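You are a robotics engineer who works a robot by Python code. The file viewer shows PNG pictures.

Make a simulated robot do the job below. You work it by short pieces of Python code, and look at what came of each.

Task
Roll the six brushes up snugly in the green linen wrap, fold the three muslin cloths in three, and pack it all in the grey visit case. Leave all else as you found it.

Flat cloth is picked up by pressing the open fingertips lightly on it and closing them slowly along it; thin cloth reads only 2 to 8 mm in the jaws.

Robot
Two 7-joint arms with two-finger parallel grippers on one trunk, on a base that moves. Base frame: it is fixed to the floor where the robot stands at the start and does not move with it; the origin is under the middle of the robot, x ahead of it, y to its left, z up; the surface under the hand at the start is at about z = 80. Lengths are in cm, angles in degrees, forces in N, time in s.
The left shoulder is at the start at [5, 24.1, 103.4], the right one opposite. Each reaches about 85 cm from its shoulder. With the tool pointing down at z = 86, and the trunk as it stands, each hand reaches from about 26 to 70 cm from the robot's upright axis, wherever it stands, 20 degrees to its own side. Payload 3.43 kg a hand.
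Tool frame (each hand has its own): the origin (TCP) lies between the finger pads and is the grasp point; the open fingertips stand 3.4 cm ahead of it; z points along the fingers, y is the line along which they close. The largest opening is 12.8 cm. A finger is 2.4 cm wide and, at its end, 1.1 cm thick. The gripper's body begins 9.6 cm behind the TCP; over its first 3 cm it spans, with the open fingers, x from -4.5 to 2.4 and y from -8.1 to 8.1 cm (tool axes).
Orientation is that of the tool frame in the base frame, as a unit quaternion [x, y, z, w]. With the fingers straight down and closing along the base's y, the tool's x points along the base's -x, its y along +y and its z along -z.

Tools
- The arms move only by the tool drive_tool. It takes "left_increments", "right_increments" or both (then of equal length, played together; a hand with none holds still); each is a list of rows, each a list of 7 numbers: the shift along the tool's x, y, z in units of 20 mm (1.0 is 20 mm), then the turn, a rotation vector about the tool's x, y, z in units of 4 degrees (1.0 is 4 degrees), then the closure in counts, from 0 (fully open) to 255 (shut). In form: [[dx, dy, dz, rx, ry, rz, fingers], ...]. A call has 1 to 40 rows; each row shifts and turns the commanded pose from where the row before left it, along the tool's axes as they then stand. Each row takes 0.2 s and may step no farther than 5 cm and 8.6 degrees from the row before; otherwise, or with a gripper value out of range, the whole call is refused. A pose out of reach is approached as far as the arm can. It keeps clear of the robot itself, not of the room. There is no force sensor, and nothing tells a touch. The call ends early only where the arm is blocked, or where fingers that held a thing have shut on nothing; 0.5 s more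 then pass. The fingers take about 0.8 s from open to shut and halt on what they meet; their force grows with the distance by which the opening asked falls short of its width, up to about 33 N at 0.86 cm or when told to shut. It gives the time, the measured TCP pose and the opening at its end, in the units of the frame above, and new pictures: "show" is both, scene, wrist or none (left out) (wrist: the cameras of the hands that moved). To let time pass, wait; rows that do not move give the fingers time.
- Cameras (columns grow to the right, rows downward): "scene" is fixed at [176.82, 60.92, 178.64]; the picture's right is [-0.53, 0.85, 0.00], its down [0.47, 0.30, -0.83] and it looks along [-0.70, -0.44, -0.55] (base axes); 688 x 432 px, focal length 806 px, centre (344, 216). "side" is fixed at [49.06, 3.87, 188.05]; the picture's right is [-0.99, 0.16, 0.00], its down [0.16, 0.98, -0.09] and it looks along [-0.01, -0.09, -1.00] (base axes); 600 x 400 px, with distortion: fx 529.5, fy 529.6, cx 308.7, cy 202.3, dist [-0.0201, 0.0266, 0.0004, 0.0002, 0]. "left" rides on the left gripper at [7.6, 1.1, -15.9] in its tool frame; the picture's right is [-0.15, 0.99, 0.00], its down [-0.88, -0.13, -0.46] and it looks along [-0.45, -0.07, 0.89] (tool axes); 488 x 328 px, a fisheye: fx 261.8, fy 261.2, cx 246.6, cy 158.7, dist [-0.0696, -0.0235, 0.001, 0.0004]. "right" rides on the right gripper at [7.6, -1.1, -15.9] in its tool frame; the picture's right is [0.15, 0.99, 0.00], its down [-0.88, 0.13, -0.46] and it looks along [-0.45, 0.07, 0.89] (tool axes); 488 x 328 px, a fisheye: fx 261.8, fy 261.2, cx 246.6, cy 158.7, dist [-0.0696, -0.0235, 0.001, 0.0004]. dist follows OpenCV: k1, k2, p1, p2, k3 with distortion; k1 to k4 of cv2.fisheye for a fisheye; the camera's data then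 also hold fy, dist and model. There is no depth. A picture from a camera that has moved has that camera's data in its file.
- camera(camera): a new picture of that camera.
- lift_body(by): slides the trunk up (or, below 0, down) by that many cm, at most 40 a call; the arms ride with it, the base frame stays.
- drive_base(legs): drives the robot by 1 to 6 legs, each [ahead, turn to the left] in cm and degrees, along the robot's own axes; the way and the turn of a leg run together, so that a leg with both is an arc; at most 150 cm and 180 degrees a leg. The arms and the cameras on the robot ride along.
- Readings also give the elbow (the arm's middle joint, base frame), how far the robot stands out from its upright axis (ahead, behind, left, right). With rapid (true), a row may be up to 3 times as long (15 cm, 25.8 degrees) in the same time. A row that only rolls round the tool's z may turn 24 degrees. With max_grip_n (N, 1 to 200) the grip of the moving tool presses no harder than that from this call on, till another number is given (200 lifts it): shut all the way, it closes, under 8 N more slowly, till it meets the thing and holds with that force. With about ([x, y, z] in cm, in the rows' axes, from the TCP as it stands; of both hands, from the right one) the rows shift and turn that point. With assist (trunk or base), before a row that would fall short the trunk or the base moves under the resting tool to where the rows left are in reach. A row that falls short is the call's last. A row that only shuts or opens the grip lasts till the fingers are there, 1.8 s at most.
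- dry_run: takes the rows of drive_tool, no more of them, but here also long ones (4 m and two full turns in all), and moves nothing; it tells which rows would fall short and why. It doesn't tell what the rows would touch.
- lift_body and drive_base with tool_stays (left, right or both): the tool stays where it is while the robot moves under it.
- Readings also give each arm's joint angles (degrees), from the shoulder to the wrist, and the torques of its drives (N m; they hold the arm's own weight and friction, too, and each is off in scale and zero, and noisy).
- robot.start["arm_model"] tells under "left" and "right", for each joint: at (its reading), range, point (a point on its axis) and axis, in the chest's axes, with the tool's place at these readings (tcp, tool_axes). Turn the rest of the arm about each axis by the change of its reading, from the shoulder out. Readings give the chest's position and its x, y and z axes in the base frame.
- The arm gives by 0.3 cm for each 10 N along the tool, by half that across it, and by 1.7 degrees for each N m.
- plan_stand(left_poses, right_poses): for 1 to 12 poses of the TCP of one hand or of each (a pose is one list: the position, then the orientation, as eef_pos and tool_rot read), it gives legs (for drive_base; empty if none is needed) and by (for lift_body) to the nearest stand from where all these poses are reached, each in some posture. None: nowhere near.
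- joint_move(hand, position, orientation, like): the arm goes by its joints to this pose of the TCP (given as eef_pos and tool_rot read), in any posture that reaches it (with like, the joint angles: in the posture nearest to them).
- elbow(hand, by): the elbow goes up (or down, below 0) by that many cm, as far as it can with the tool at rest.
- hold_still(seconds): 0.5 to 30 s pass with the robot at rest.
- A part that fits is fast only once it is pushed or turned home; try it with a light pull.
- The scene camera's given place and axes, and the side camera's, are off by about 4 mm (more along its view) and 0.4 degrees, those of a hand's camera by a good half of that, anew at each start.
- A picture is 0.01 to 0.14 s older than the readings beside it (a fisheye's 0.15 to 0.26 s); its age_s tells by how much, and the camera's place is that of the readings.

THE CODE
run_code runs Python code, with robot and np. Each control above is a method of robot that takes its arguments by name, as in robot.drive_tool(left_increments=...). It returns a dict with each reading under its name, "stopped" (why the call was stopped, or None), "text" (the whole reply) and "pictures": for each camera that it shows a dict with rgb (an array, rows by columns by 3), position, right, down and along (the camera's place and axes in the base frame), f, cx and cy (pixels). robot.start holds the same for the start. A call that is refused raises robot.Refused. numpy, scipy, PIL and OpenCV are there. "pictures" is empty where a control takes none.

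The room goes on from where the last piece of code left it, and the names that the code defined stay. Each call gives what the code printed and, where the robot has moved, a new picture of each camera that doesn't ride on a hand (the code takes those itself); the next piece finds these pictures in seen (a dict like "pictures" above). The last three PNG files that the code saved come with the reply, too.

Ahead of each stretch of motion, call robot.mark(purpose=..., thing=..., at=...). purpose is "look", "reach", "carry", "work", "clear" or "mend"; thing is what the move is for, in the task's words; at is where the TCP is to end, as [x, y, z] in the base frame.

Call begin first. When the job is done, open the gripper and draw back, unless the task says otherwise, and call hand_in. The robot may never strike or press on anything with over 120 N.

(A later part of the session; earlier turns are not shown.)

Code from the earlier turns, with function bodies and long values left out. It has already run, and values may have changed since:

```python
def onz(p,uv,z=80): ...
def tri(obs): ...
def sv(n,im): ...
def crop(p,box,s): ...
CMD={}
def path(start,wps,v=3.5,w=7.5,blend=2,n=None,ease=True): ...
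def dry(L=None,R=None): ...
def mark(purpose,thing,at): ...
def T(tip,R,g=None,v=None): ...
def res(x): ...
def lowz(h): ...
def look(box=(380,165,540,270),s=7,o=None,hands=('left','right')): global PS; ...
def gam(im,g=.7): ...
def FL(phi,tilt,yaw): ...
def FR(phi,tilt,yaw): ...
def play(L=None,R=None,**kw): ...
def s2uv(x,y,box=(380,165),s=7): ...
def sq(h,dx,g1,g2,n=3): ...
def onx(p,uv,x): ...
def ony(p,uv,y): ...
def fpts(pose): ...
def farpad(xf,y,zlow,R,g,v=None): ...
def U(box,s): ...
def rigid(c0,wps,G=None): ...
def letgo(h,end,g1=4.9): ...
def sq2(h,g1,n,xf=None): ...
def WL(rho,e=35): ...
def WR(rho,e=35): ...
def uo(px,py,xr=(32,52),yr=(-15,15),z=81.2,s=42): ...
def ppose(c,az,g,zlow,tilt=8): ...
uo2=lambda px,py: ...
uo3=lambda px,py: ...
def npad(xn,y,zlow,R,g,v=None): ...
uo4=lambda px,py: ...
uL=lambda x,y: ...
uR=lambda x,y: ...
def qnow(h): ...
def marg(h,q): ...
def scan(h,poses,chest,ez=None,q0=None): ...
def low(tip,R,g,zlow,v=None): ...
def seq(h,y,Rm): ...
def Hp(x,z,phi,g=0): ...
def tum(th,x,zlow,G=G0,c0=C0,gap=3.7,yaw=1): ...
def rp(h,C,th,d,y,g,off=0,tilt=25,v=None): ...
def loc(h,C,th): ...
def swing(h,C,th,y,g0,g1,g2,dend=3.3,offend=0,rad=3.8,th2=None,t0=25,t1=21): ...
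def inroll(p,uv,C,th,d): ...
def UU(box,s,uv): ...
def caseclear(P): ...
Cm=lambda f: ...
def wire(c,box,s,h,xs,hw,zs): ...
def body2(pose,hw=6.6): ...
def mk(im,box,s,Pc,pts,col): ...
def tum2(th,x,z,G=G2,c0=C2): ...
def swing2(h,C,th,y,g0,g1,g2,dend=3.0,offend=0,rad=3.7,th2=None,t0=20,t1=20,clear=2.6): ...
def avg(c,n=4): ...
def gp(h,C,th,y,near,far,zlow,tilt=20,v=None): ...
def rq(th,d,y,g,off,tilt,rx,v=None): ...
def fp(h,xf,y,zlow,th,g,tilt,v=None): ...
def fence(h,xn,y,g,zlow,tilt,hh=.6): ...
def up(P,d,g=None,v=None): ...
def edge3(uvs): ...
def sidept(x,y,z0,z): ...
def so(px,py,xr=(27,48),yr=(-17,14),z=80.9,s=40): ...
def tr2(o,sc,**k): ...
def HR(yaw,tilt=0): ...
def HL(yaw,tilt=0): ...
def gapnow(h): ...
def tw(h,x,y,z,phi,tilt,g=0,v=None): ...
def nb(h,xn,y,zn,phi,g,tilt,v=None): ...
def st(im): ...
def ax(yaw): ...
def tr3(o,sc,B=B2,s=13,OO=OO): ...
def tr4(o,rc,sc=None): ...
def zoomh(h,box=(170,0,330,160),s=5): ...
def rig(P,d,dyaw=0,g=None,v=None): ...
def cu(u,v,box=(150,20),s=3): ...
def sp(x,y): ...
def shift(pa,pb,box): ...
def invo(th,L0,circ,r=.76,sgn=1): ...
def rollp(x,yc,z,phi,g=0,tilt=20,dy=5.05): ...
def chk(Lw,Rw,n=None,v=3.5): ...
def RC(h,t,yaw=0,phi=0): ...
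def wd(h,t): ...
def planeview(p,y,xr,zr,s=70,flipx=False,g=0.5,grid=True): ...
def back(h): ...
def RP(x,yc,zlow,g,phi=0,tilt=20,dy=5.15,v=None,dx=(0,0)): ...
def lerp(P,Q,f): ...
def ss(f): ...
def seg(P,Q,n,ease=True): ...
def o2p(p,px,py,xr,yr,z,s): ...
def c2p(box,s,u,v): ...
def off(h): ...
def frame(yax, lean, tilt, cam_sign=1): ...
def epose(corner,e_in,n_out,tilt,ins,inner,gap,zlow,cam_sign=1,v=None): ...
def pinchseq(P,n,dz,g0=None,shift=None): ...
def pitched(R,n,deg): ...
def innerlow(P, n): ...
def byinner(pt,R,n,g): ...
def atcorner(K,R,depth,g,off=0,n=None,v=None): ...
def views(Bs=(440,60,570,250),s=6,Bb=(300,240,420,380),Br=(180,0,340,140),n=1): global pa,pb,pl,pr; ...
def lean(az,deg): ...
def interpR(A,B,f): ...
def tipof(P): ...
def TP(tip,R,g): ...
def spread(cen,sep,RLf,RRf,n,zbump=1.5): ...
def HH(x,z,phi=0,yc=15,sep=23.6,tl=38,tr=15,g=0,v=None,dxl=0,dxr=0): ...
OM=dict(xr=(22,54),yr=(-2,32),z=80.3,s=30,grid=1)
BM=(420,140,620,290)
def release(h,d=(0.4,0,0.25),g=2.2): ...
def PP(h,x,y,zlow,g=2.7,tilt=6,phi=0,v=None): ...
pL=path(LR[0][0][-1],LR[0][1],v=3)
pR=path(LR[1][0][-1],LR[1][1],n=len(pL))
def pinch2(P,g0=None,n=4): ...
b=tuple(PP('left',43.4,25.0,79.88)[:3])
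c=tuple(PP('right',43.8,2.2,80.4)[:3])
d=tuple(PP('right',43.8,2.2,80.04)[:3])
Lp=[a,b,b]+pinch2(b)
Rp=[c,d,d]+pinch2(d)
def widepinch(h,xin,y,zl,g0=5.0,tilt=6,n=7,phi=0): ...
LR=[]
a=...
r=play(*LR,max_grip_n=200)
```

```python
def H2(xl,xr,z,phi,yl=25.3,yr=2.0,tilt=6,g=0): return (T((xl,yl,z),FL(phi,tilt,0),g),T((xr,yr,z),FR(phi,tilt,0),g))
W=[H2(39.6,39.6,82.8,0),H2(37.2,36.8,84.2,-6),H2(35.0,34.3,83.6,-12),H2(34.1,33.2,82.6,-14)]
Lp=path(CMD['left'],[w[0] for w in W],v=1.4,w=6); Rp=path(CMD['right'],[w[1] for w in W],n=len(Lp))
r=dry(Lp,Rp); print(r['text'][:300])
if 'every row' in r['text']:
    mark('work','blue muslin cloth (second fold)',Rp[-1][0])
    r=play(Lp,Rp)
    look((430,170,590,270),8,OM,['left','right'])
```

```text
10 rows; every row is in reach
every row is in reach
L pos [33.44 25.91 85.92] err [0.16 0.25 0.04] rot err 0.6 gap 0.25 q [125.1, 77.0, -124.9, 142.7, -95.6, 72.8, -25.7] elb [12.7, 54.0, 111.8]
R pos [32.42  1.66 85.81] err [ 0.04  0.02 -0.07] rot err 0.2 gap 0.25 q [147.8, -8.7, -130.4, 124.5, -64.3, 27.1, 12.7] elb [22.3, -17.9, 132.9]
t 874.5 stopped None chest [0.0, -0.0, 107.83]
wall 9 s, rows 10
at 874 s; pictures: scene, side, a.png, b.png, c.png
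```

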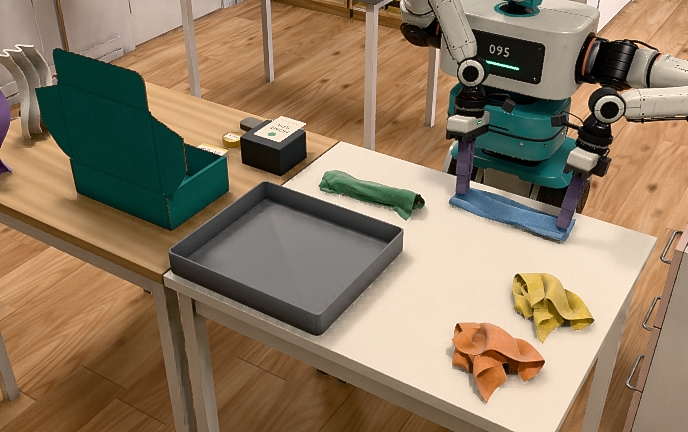

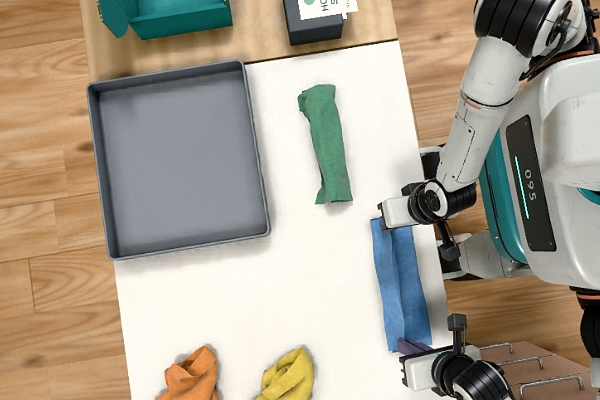

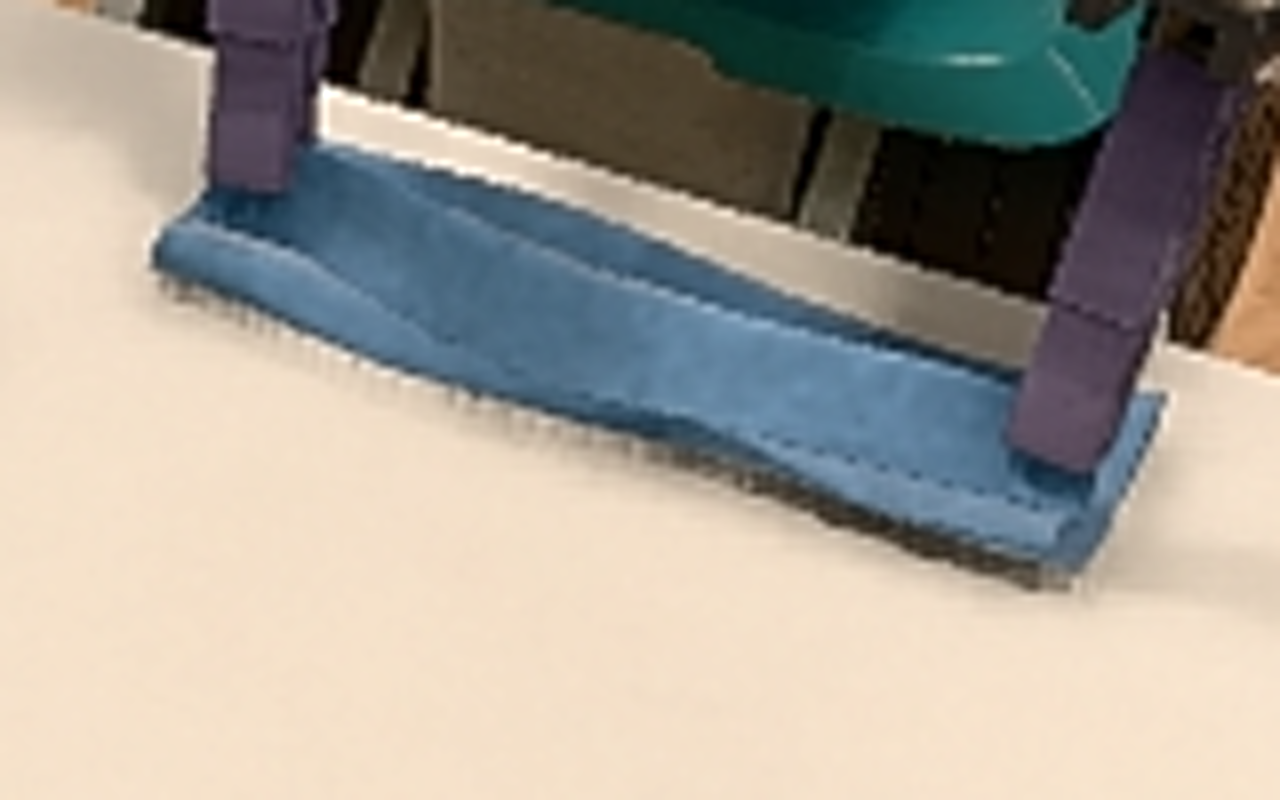

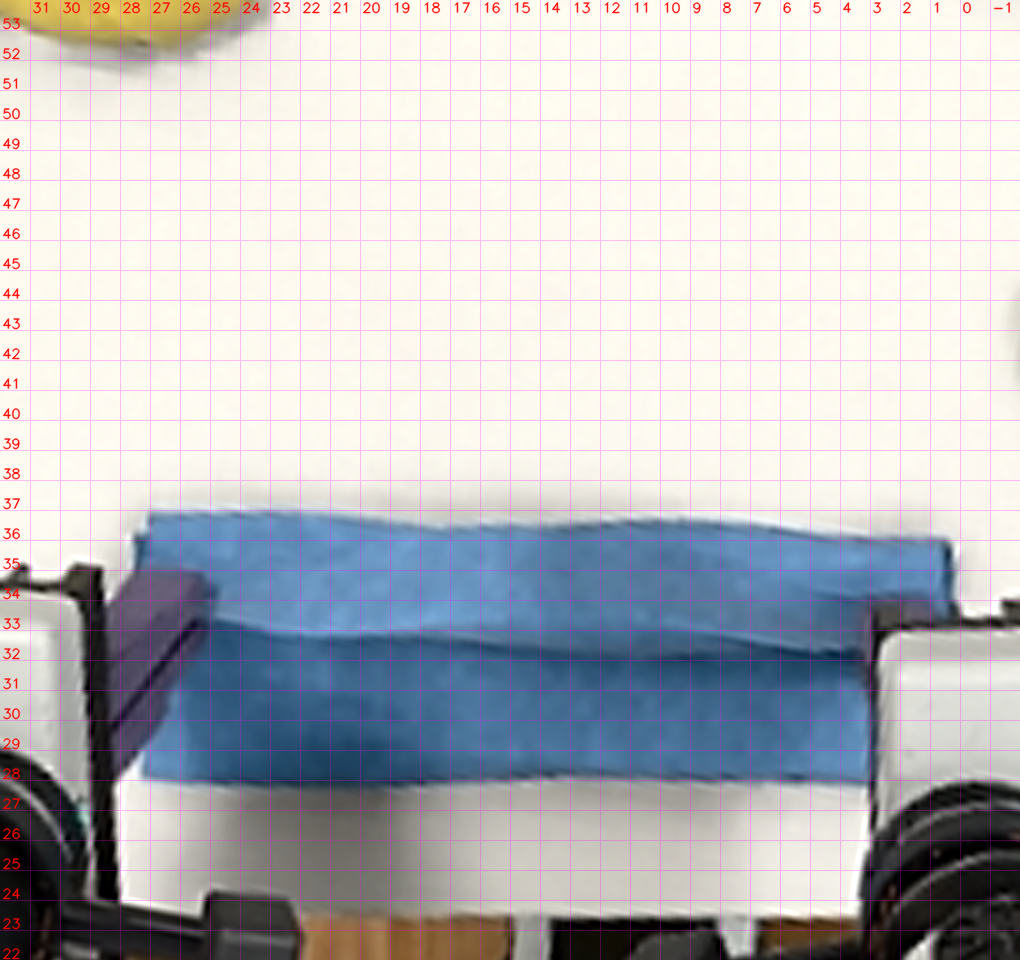

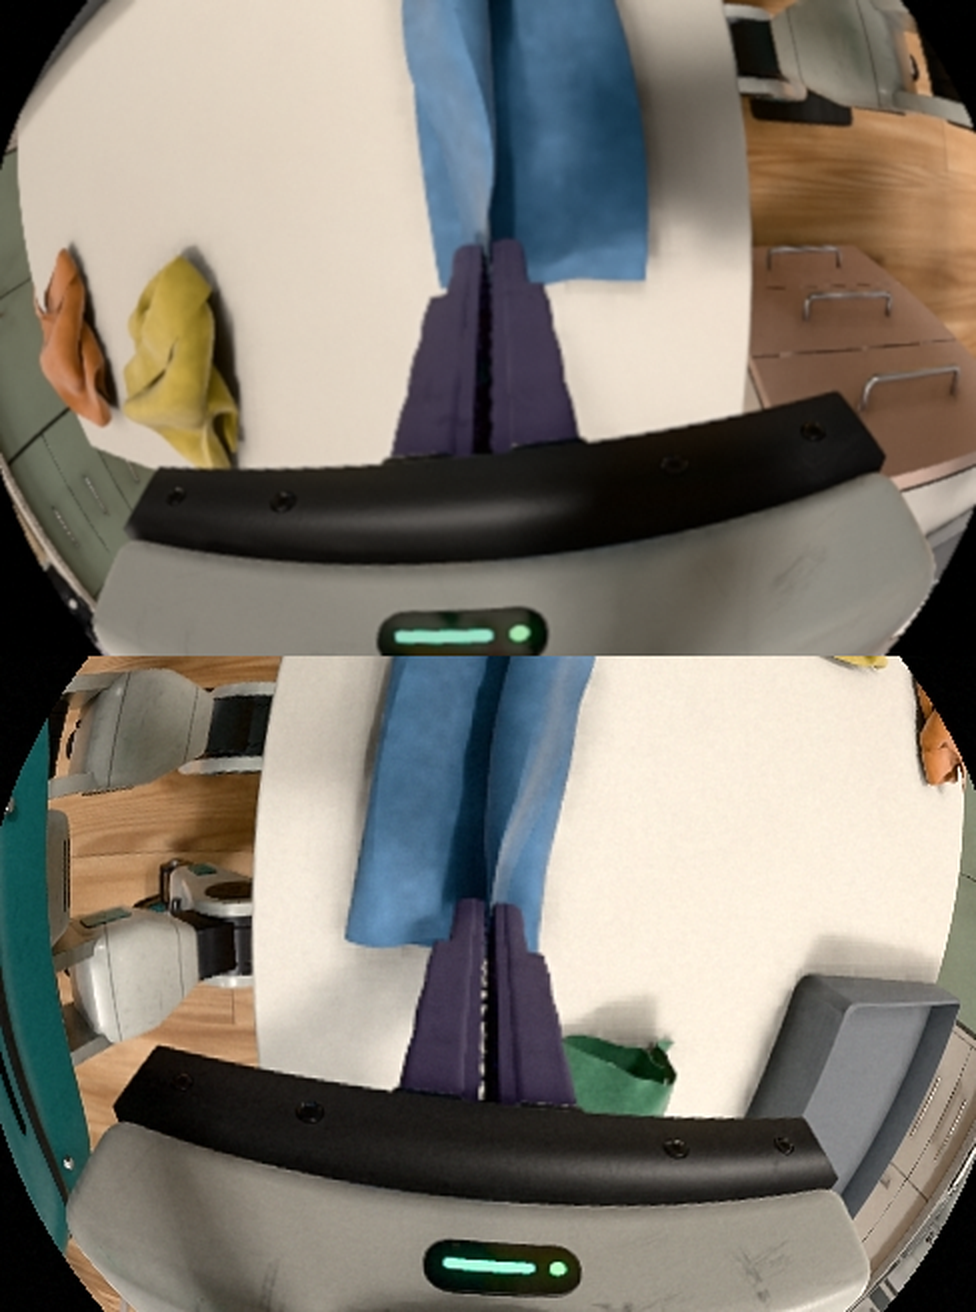

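```python
a=H2(33.6,32.7,82.5,-10,g=1.6); b=H2(33.1,32.2,82.4,-6,g=2.1); c=H2(30.3,29.4,82.5,8,g=2.1)
Lp=[tuple(a[0][:3]),tuple(b[0][:3]),tuple(b[0][:3])]; Rp=[tuple(a[1][:3]),tuple(b[1][:3]),tuple(b[1][:3])]
Lp+=seg(Lp[-1],tuple(c[0][:3]),4,False); Rp+=seg(Rp[-1],tuple(c[1][:3]),4,False)
r=dry(Lp,Rp); print(r['text'][:300])
if 'every row' in r['text']:
    mark('work','blue muslin cloth (smooth the hem over)',Rp[-1][0])
    r=play(Lp,Rp)
    look((430,170,590,270),8,OM,['left','right'])
```

```text
7 rows; every row is in reach
every row is in reach
L pos [30.93 25.9  85.89] err [0.16 0.24 0.04] rot err 0.4 gap 2.14 q [121.8, 68.0, -122.8, 129.8, -73.1, 80.2, -33.5] elb [16.8, 52.2, 113.8]
R pos [29.93  1.64 85.83] err [ 0.06 -0.   -0.02] rot err 0.4 gap 2.14 q [128.5, 5.4, -123.5, 114.1, -47.6, 47.7, -10.6] elb [29.9, -25.4, 126.3]
t 876.4 stopped None chest [-0.01, -0.0, 107.83]
wall 3 s, rows 7
at 876 s; pictures: scene, side, a.png, b.png, c.png
```

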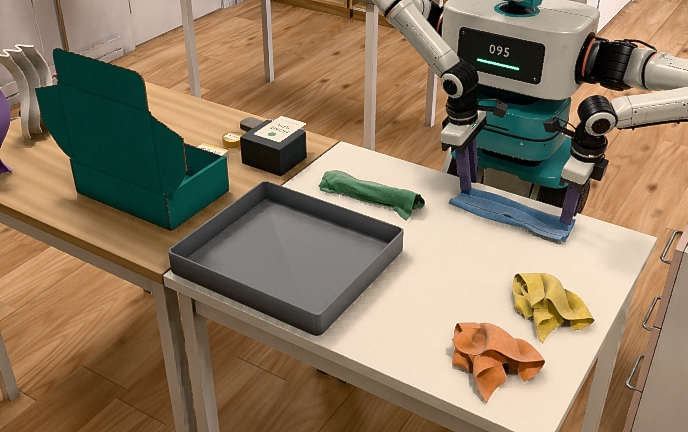

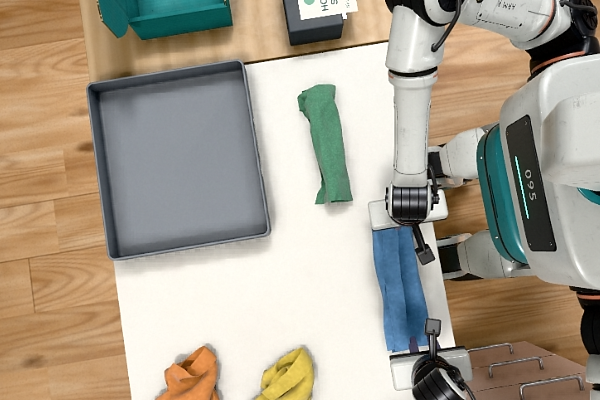

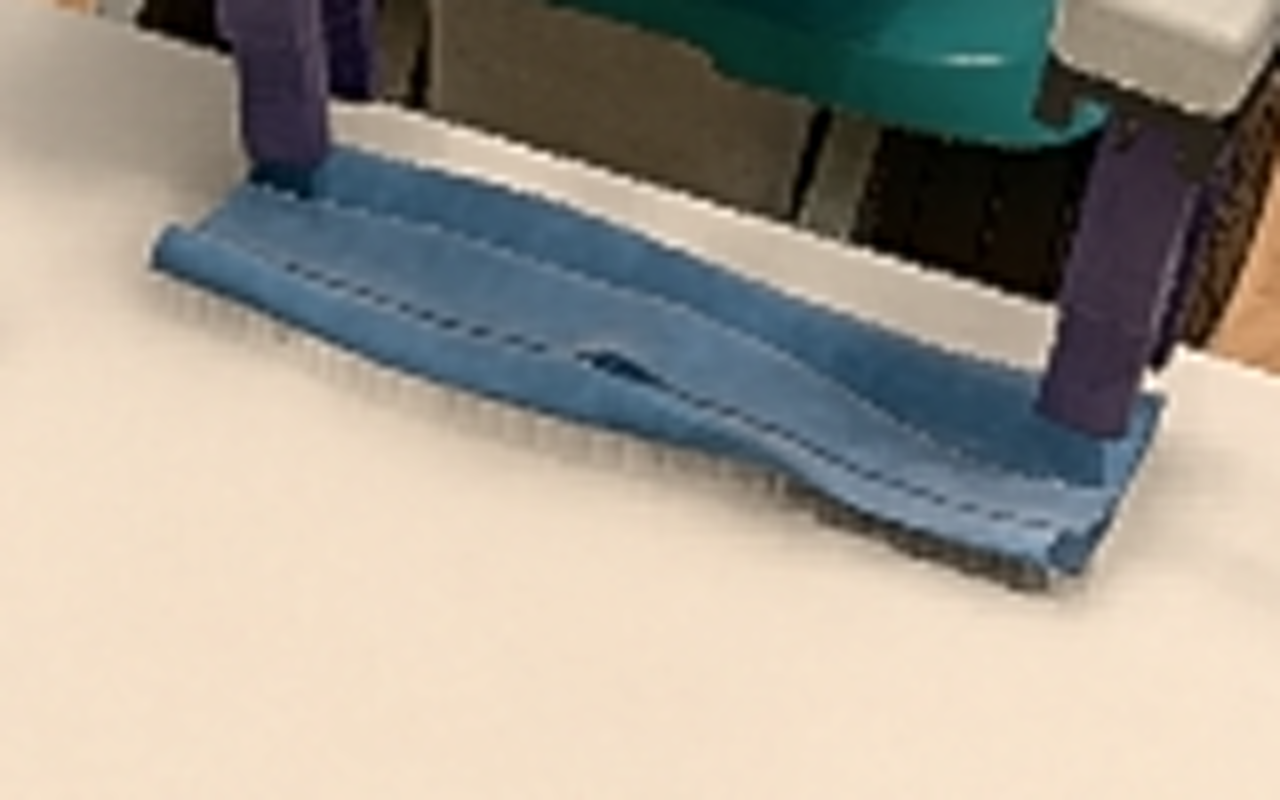

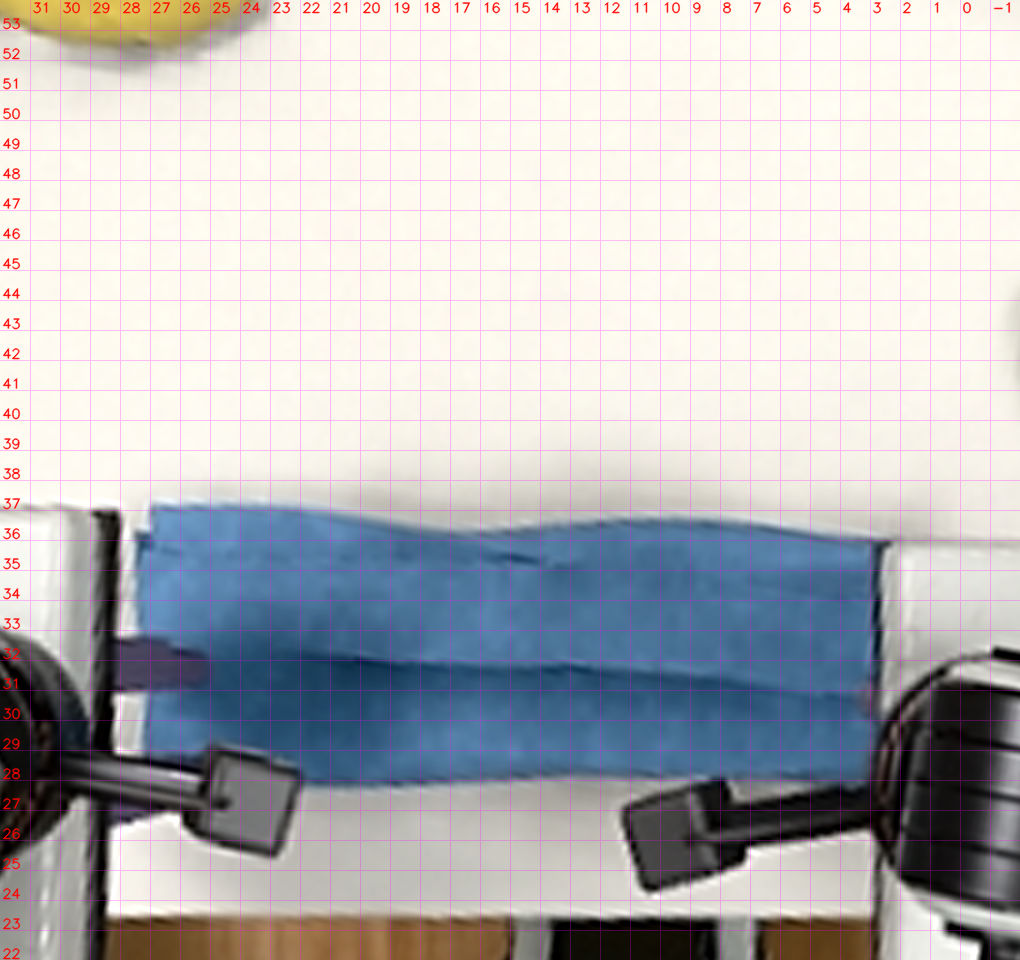

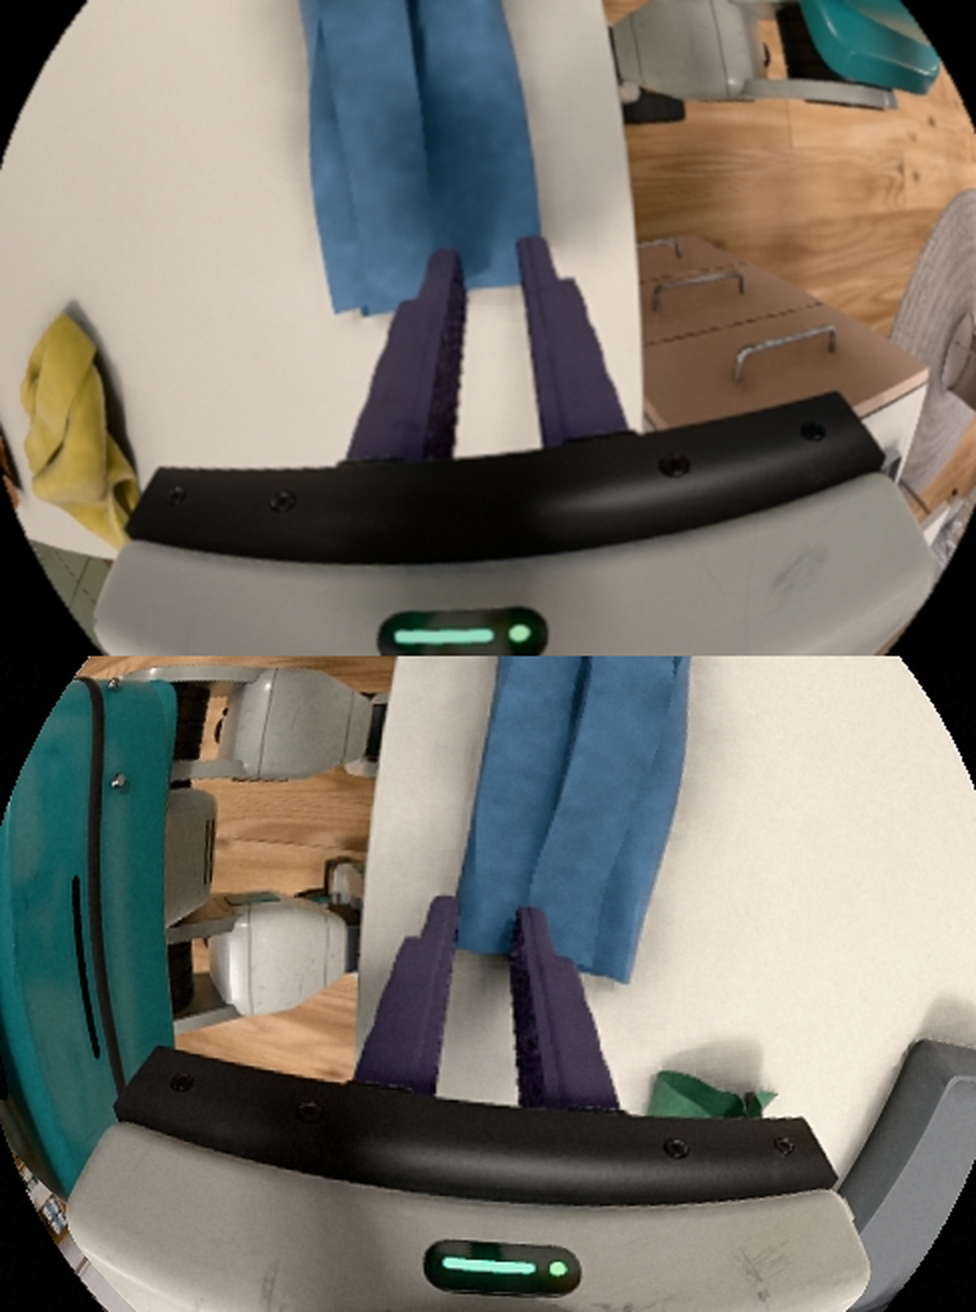

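```python
pa=avg('scene',8); pl=avg('left',8); pr=avg('right',8)
sv('a.png',np.hstack([np.asarray(gam(crop(pa,(440,180,485,220),15),0.8)),np.asarray(gam(crop(pa,(540,210,585,250),15),0.8))]))
sv('b.png',gam(crop(pl,(140,80,290,175),8),0.8)); sv('c.png',gam(crop(pr,(200,80,350,175),8),0.8))
```

```text
at 876 s; pictures: a.png, b.png, c.png
```

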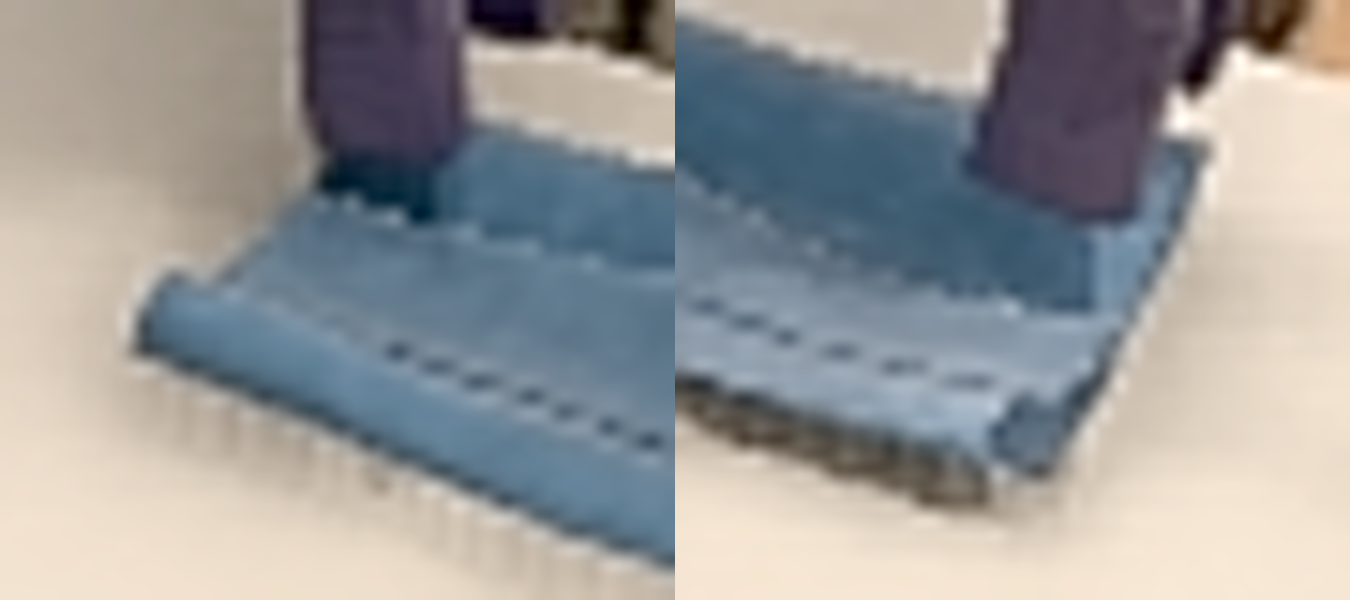

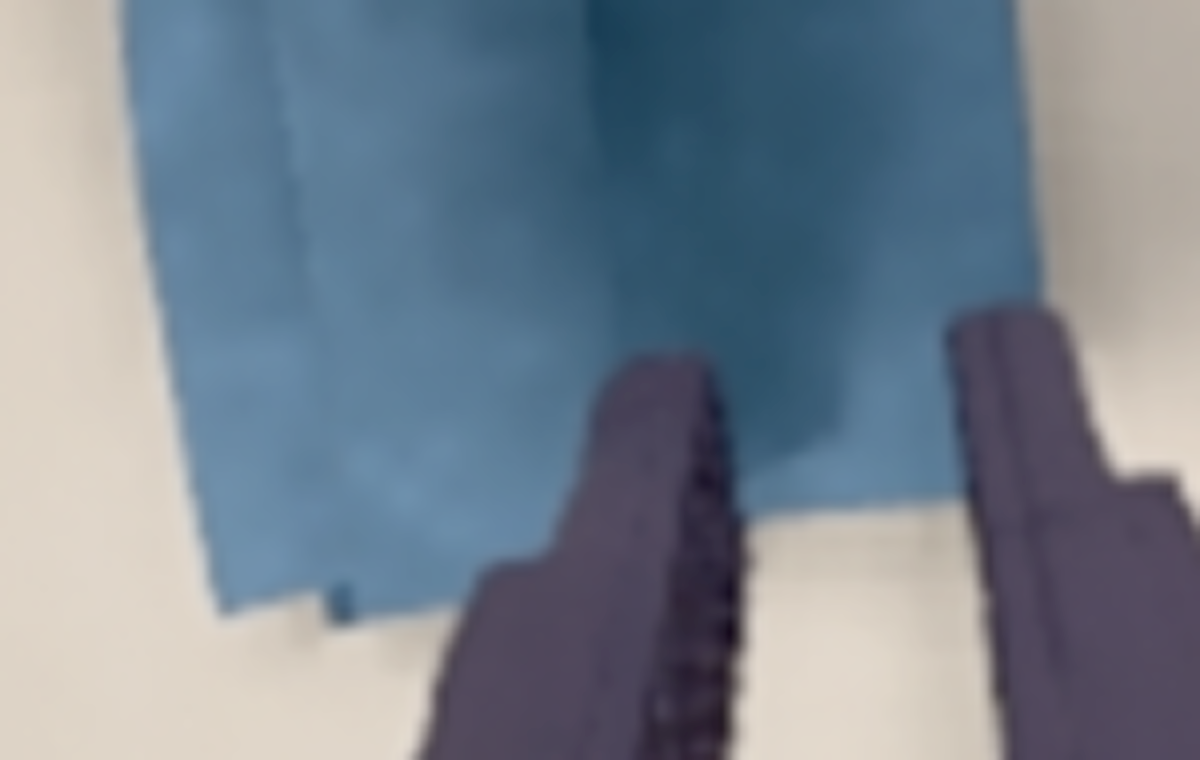

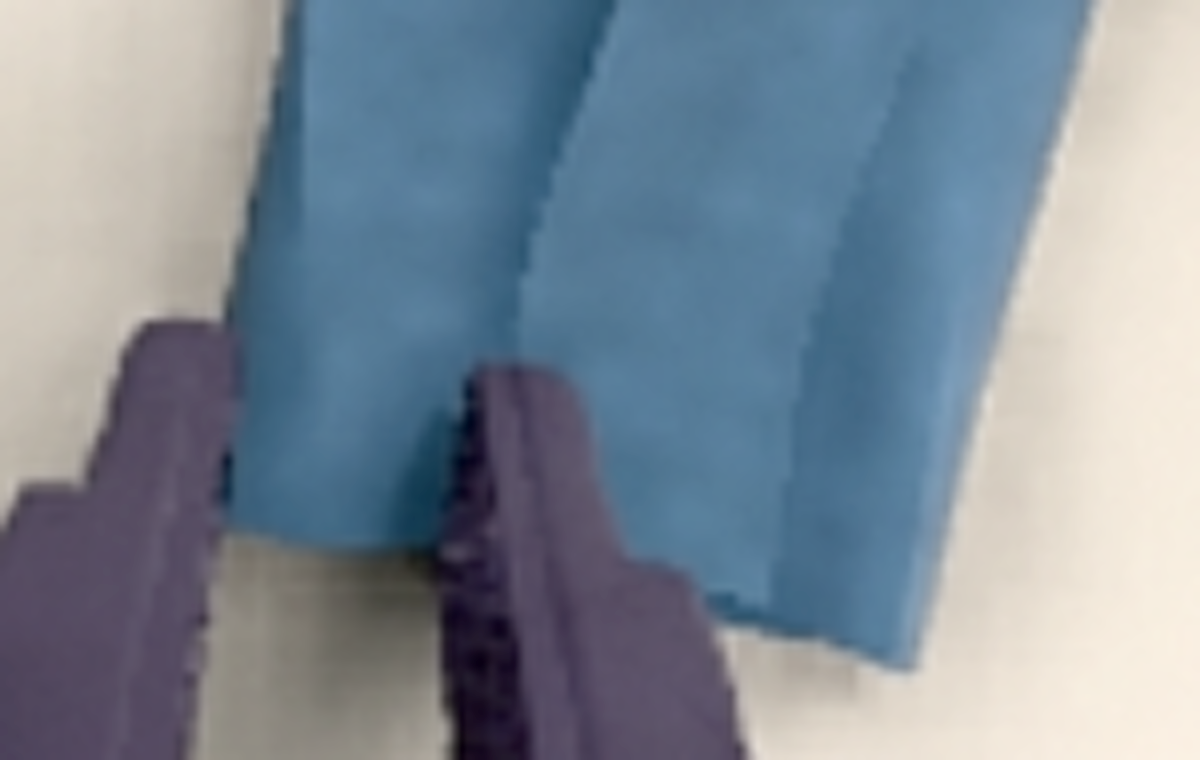

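```python
print('L stub',tri([(pl,c2p((140,80),8,355,590)),(pa,c2p((540,210),15,410,378))]))
print('L apex',tri([(pl,c2p((140,80),8,220,612)),(pa,c2p((540,210),15,315,440))]))
print('L inner edge',tri([(pl,c2p((140,80),8,332,625)),(pa,c2p((540,210),15,380,470))]))
print('R stub',tri([(pr,c2p((200,80),8,772,598)),(pa,c2p((440,180),15,218,278))]))
print('R apex',tri([(pr,c2p((200,80),8,918,668)),(pa,c2p((440,180),15,140,315))]))
for z in (80.8,81.2): print(z,onz(pl,c2p((140,80),8,355,590),z),onz(pr,c2p((200,80),8,772,598),z),onz(pa,c2p((540,210),15,445,320),z),onz(pa,c2p((440,180),15,312,192),z))
```

```text
L stub (array([35.64, 27.05, 81.64]), [0.46, 0.46])
L apex (array([37.3 , 26.68, 81.48]), [0.09, 0.09])
L inner edge (array([36.29, 27.38, 80.62]), [0.12, 0.12])
R stub (array([34.19,  0.81, 81.14]), [0.06, 0.06])
R apex (array([35.95,  0.36, 81.28]), [0.06, 0.06])
80.8 [35.94 26.86 80.8 ] [34.24  0.64 80.8 ] [32.43 27.08 80.8 ] [30.72  0.83 80.8 ]
81.2 [35.87 26.73 81.2 ] [34.19  0.77 81.2 ] [33.02 27.22 81.2 ] [31.32  1.07 81.2 ]
at 876 s; pictures: none, as the robot has not moved
```

```python
def ftip(h,x,y,z,phi=14,g=5.0,tilt=3):
    R=(FL if h=='left' else FR)(phi,tilt,0); P=(np.zeros(3),R,g); q=fpts(P)
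    lo=q[np.argmin(q[:,2])]; tip=3.4*R[:,2]
    return (np.array([x-lo[0],y-tip[1],z-lo[2]]),R,g)
def stroke(h,x0,y,z):
    return [ftip(h,x0-1.5,y,83.0,11,3.5),ftip(h,x0+0.3,y,82.6),ftip(h,x0+0.2,y,81.6),ftip(h,x0,y,z+0.1),ftip(h,x0-0.5,y,z)]+[ftip(h,x0-d,y,z) for d in (1.4,2.3,3.0)]
Lp=stroke('left',35.3,25.1,80.78); Rp=stroke('right',33.8,2.3,80.85)
r=dry(Lp,Rp); print(r['text'][:300])
if 'every row' in r['text']:
    mark('mend','blue muslin cloth (roll the hem open)',Rp[-1][0])
    r=play(Lp,Rp); print(lowz('left'),lowz('right'))
    look((430,170,590,270),8,OM,['left','right'])
```

```text
8 rows; every row is in reach
every row is in reach
L pos [29.8  25.58 85.02] err [0.16 0.3  0.01] rot err 0.3 gap 5.04 q [118.5, 63.5, -122.4, 127.4, -70.4, 82.3, -32.5] elb [19.0, 51.1, 114.2]
R pos [28.2   2.07 84.94] err [ 0.06 -0.05 -0.14] rot err 0.3 gap 5.04 q [124.4, 3.1, -121.8, 110.5, -44.4, 53.0, -11.9] elb [31.2, -24.1, 124.5]
t 878.4 stopped None chest [0.01, -0.0, 107.83]
wall 3 s, rows 8
[np.float64(82.28), np.float64(80.79)] [np.float64(80.72), np.float64(82.18)]
at 878 s; pictures: scene, side, a.png, b.png, c.png
```

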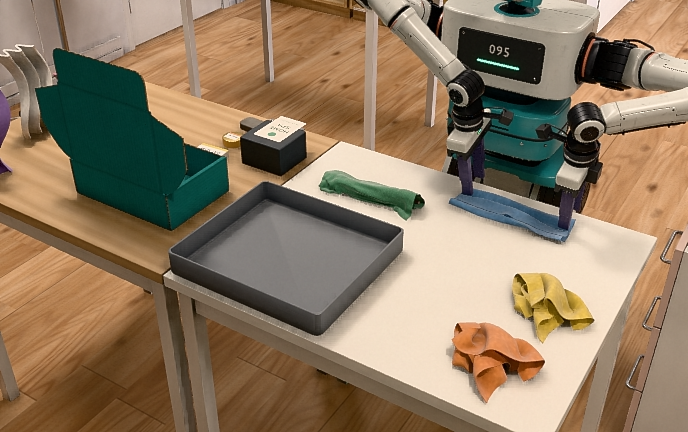

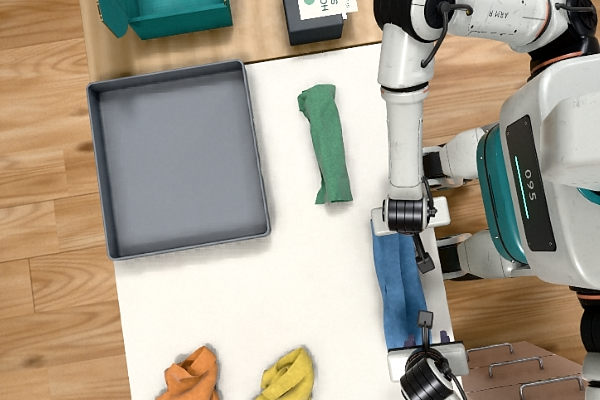

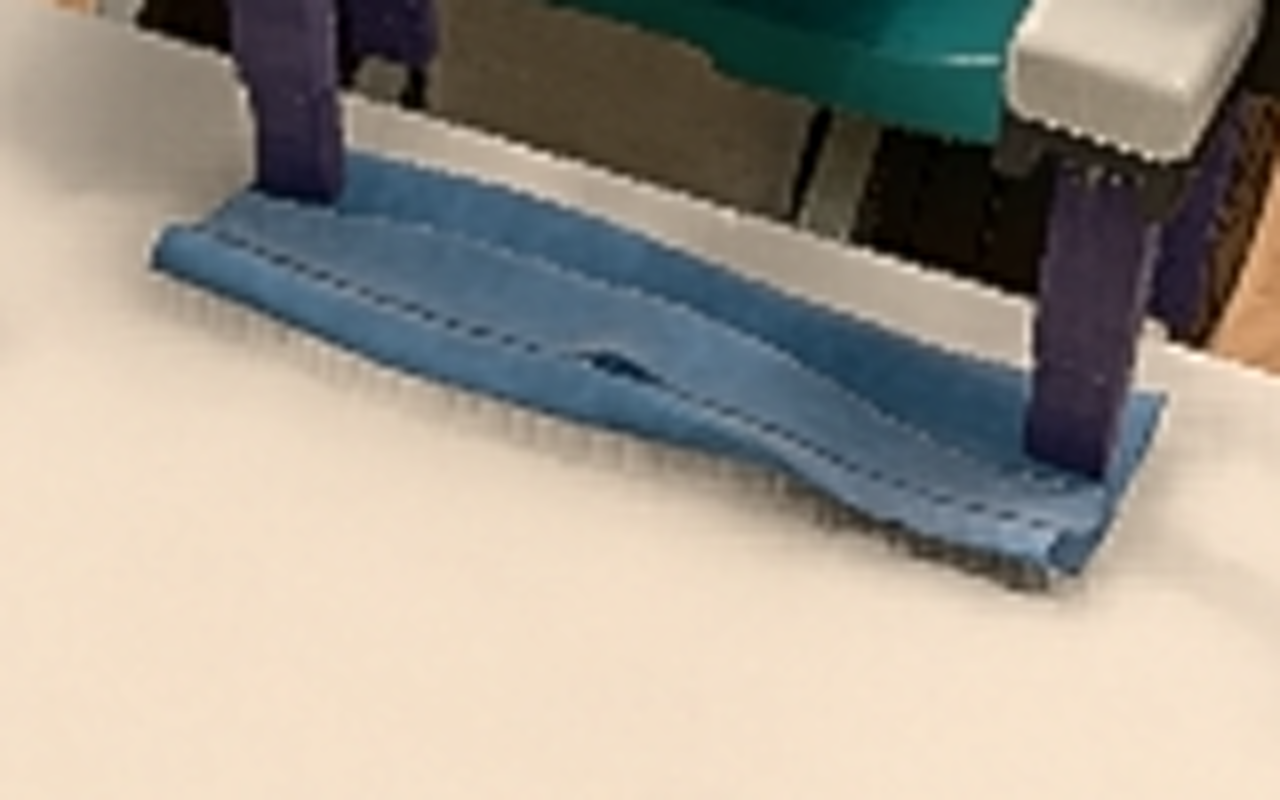

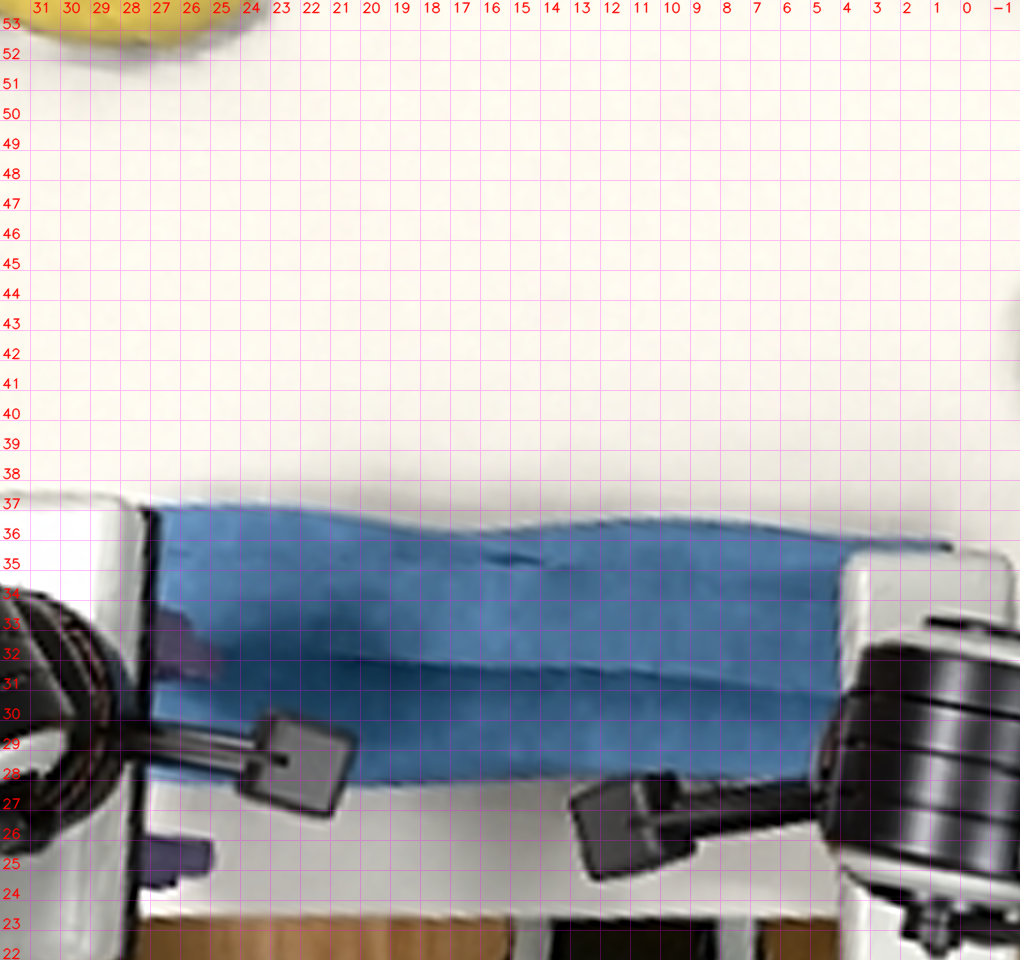

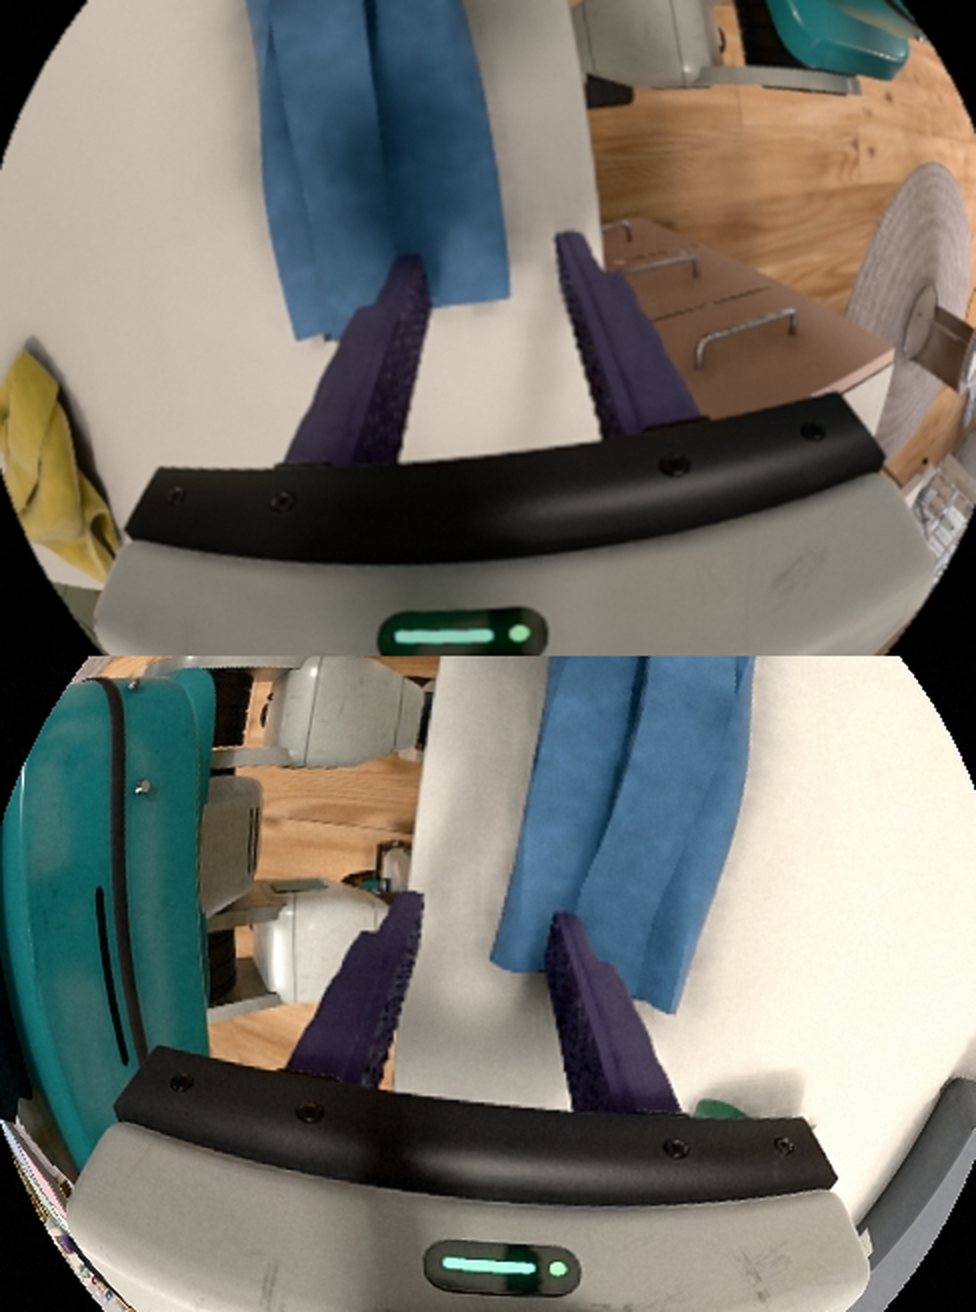

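```python
def Fh(h): return FL if h=='left' else FR
def bypad(h,x,y,z,phi,g,tilt,far=True):
    # pose with the lowest corner of the far (or near) pad face at x,z and the tip centre at y
    R=Fh(h)(phi,tilt,0); n=(-1,0) if far else (1,0)
    q=innerlow((np.zeros(3),R,g),n); tip=3.4*R[:,2]
    return (np.array([x-q[0],y-tip[1],z-q[2]]),R,g)
OFF={'left':np.array([0.16,0.27,0.03]),'right':np.array([0.05,-0.02,-0.1])}
def cor(h,P): return (P[0]-OFF[h],P[1],P[2])
LR=[]
for h,x,y,g in (('left',31.4,23.5,4.2),('right',30.5,6.5,3.4)):
    P=CMD[h]
    w=[up(P,(0.8,0,2.6)),cor(h,bypad(h,x,y,83.0,-3,g,9)),cor(h,bypad(h,x,y,80.45,-3.5,g,9))+(1.2,)]
    LR.append(w)
Lp=path(CMD['left'],LR[0],v=2); Rp=path(CMD['right'],LR[1],n=len(Lp))
r=dry(Lp,Rp); print(r['text'][:300])
if 'every row' in r['text']:
    mark('mend','blue muslin cloth (take it by the near fold)',Rp[-1][0])
    r=play(Lp,Rp); print(lowz('left'),lowz('right'))
    look((430,170,590,270),8,OM,['left','right'])
```

```text
8 rows; every row is in reach
every row is in reach
L pos [29.07 24.05 83.89] err [0.14 0.29 0.06] rot err 0.4 gap 4.16 q [118.3, 76.4, -121.9, 143.3, -88.7, 72.8, -25.7] elb [13.4, 53.8, 111.2]
R pos [28.64  5.98 83.85] err [ 0.1  -0.01 -0.14] rot err 0.4 gap 3.44 q [137.8, -8.9, -125.5, 118.8, -56.6, 30.2, 7.3] elb [26.3, -17.7, 129.6]
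t 880.2 stopped None chest [0.0, -0.01, 107.85]
wall 3 s, rows 8
[np.float64(80.17), np.float64(80.47)] [np.float64(80.41), np.float64(80.15)]
at 880 s; pictures: scene, side, a.png, b.png, c.png
```

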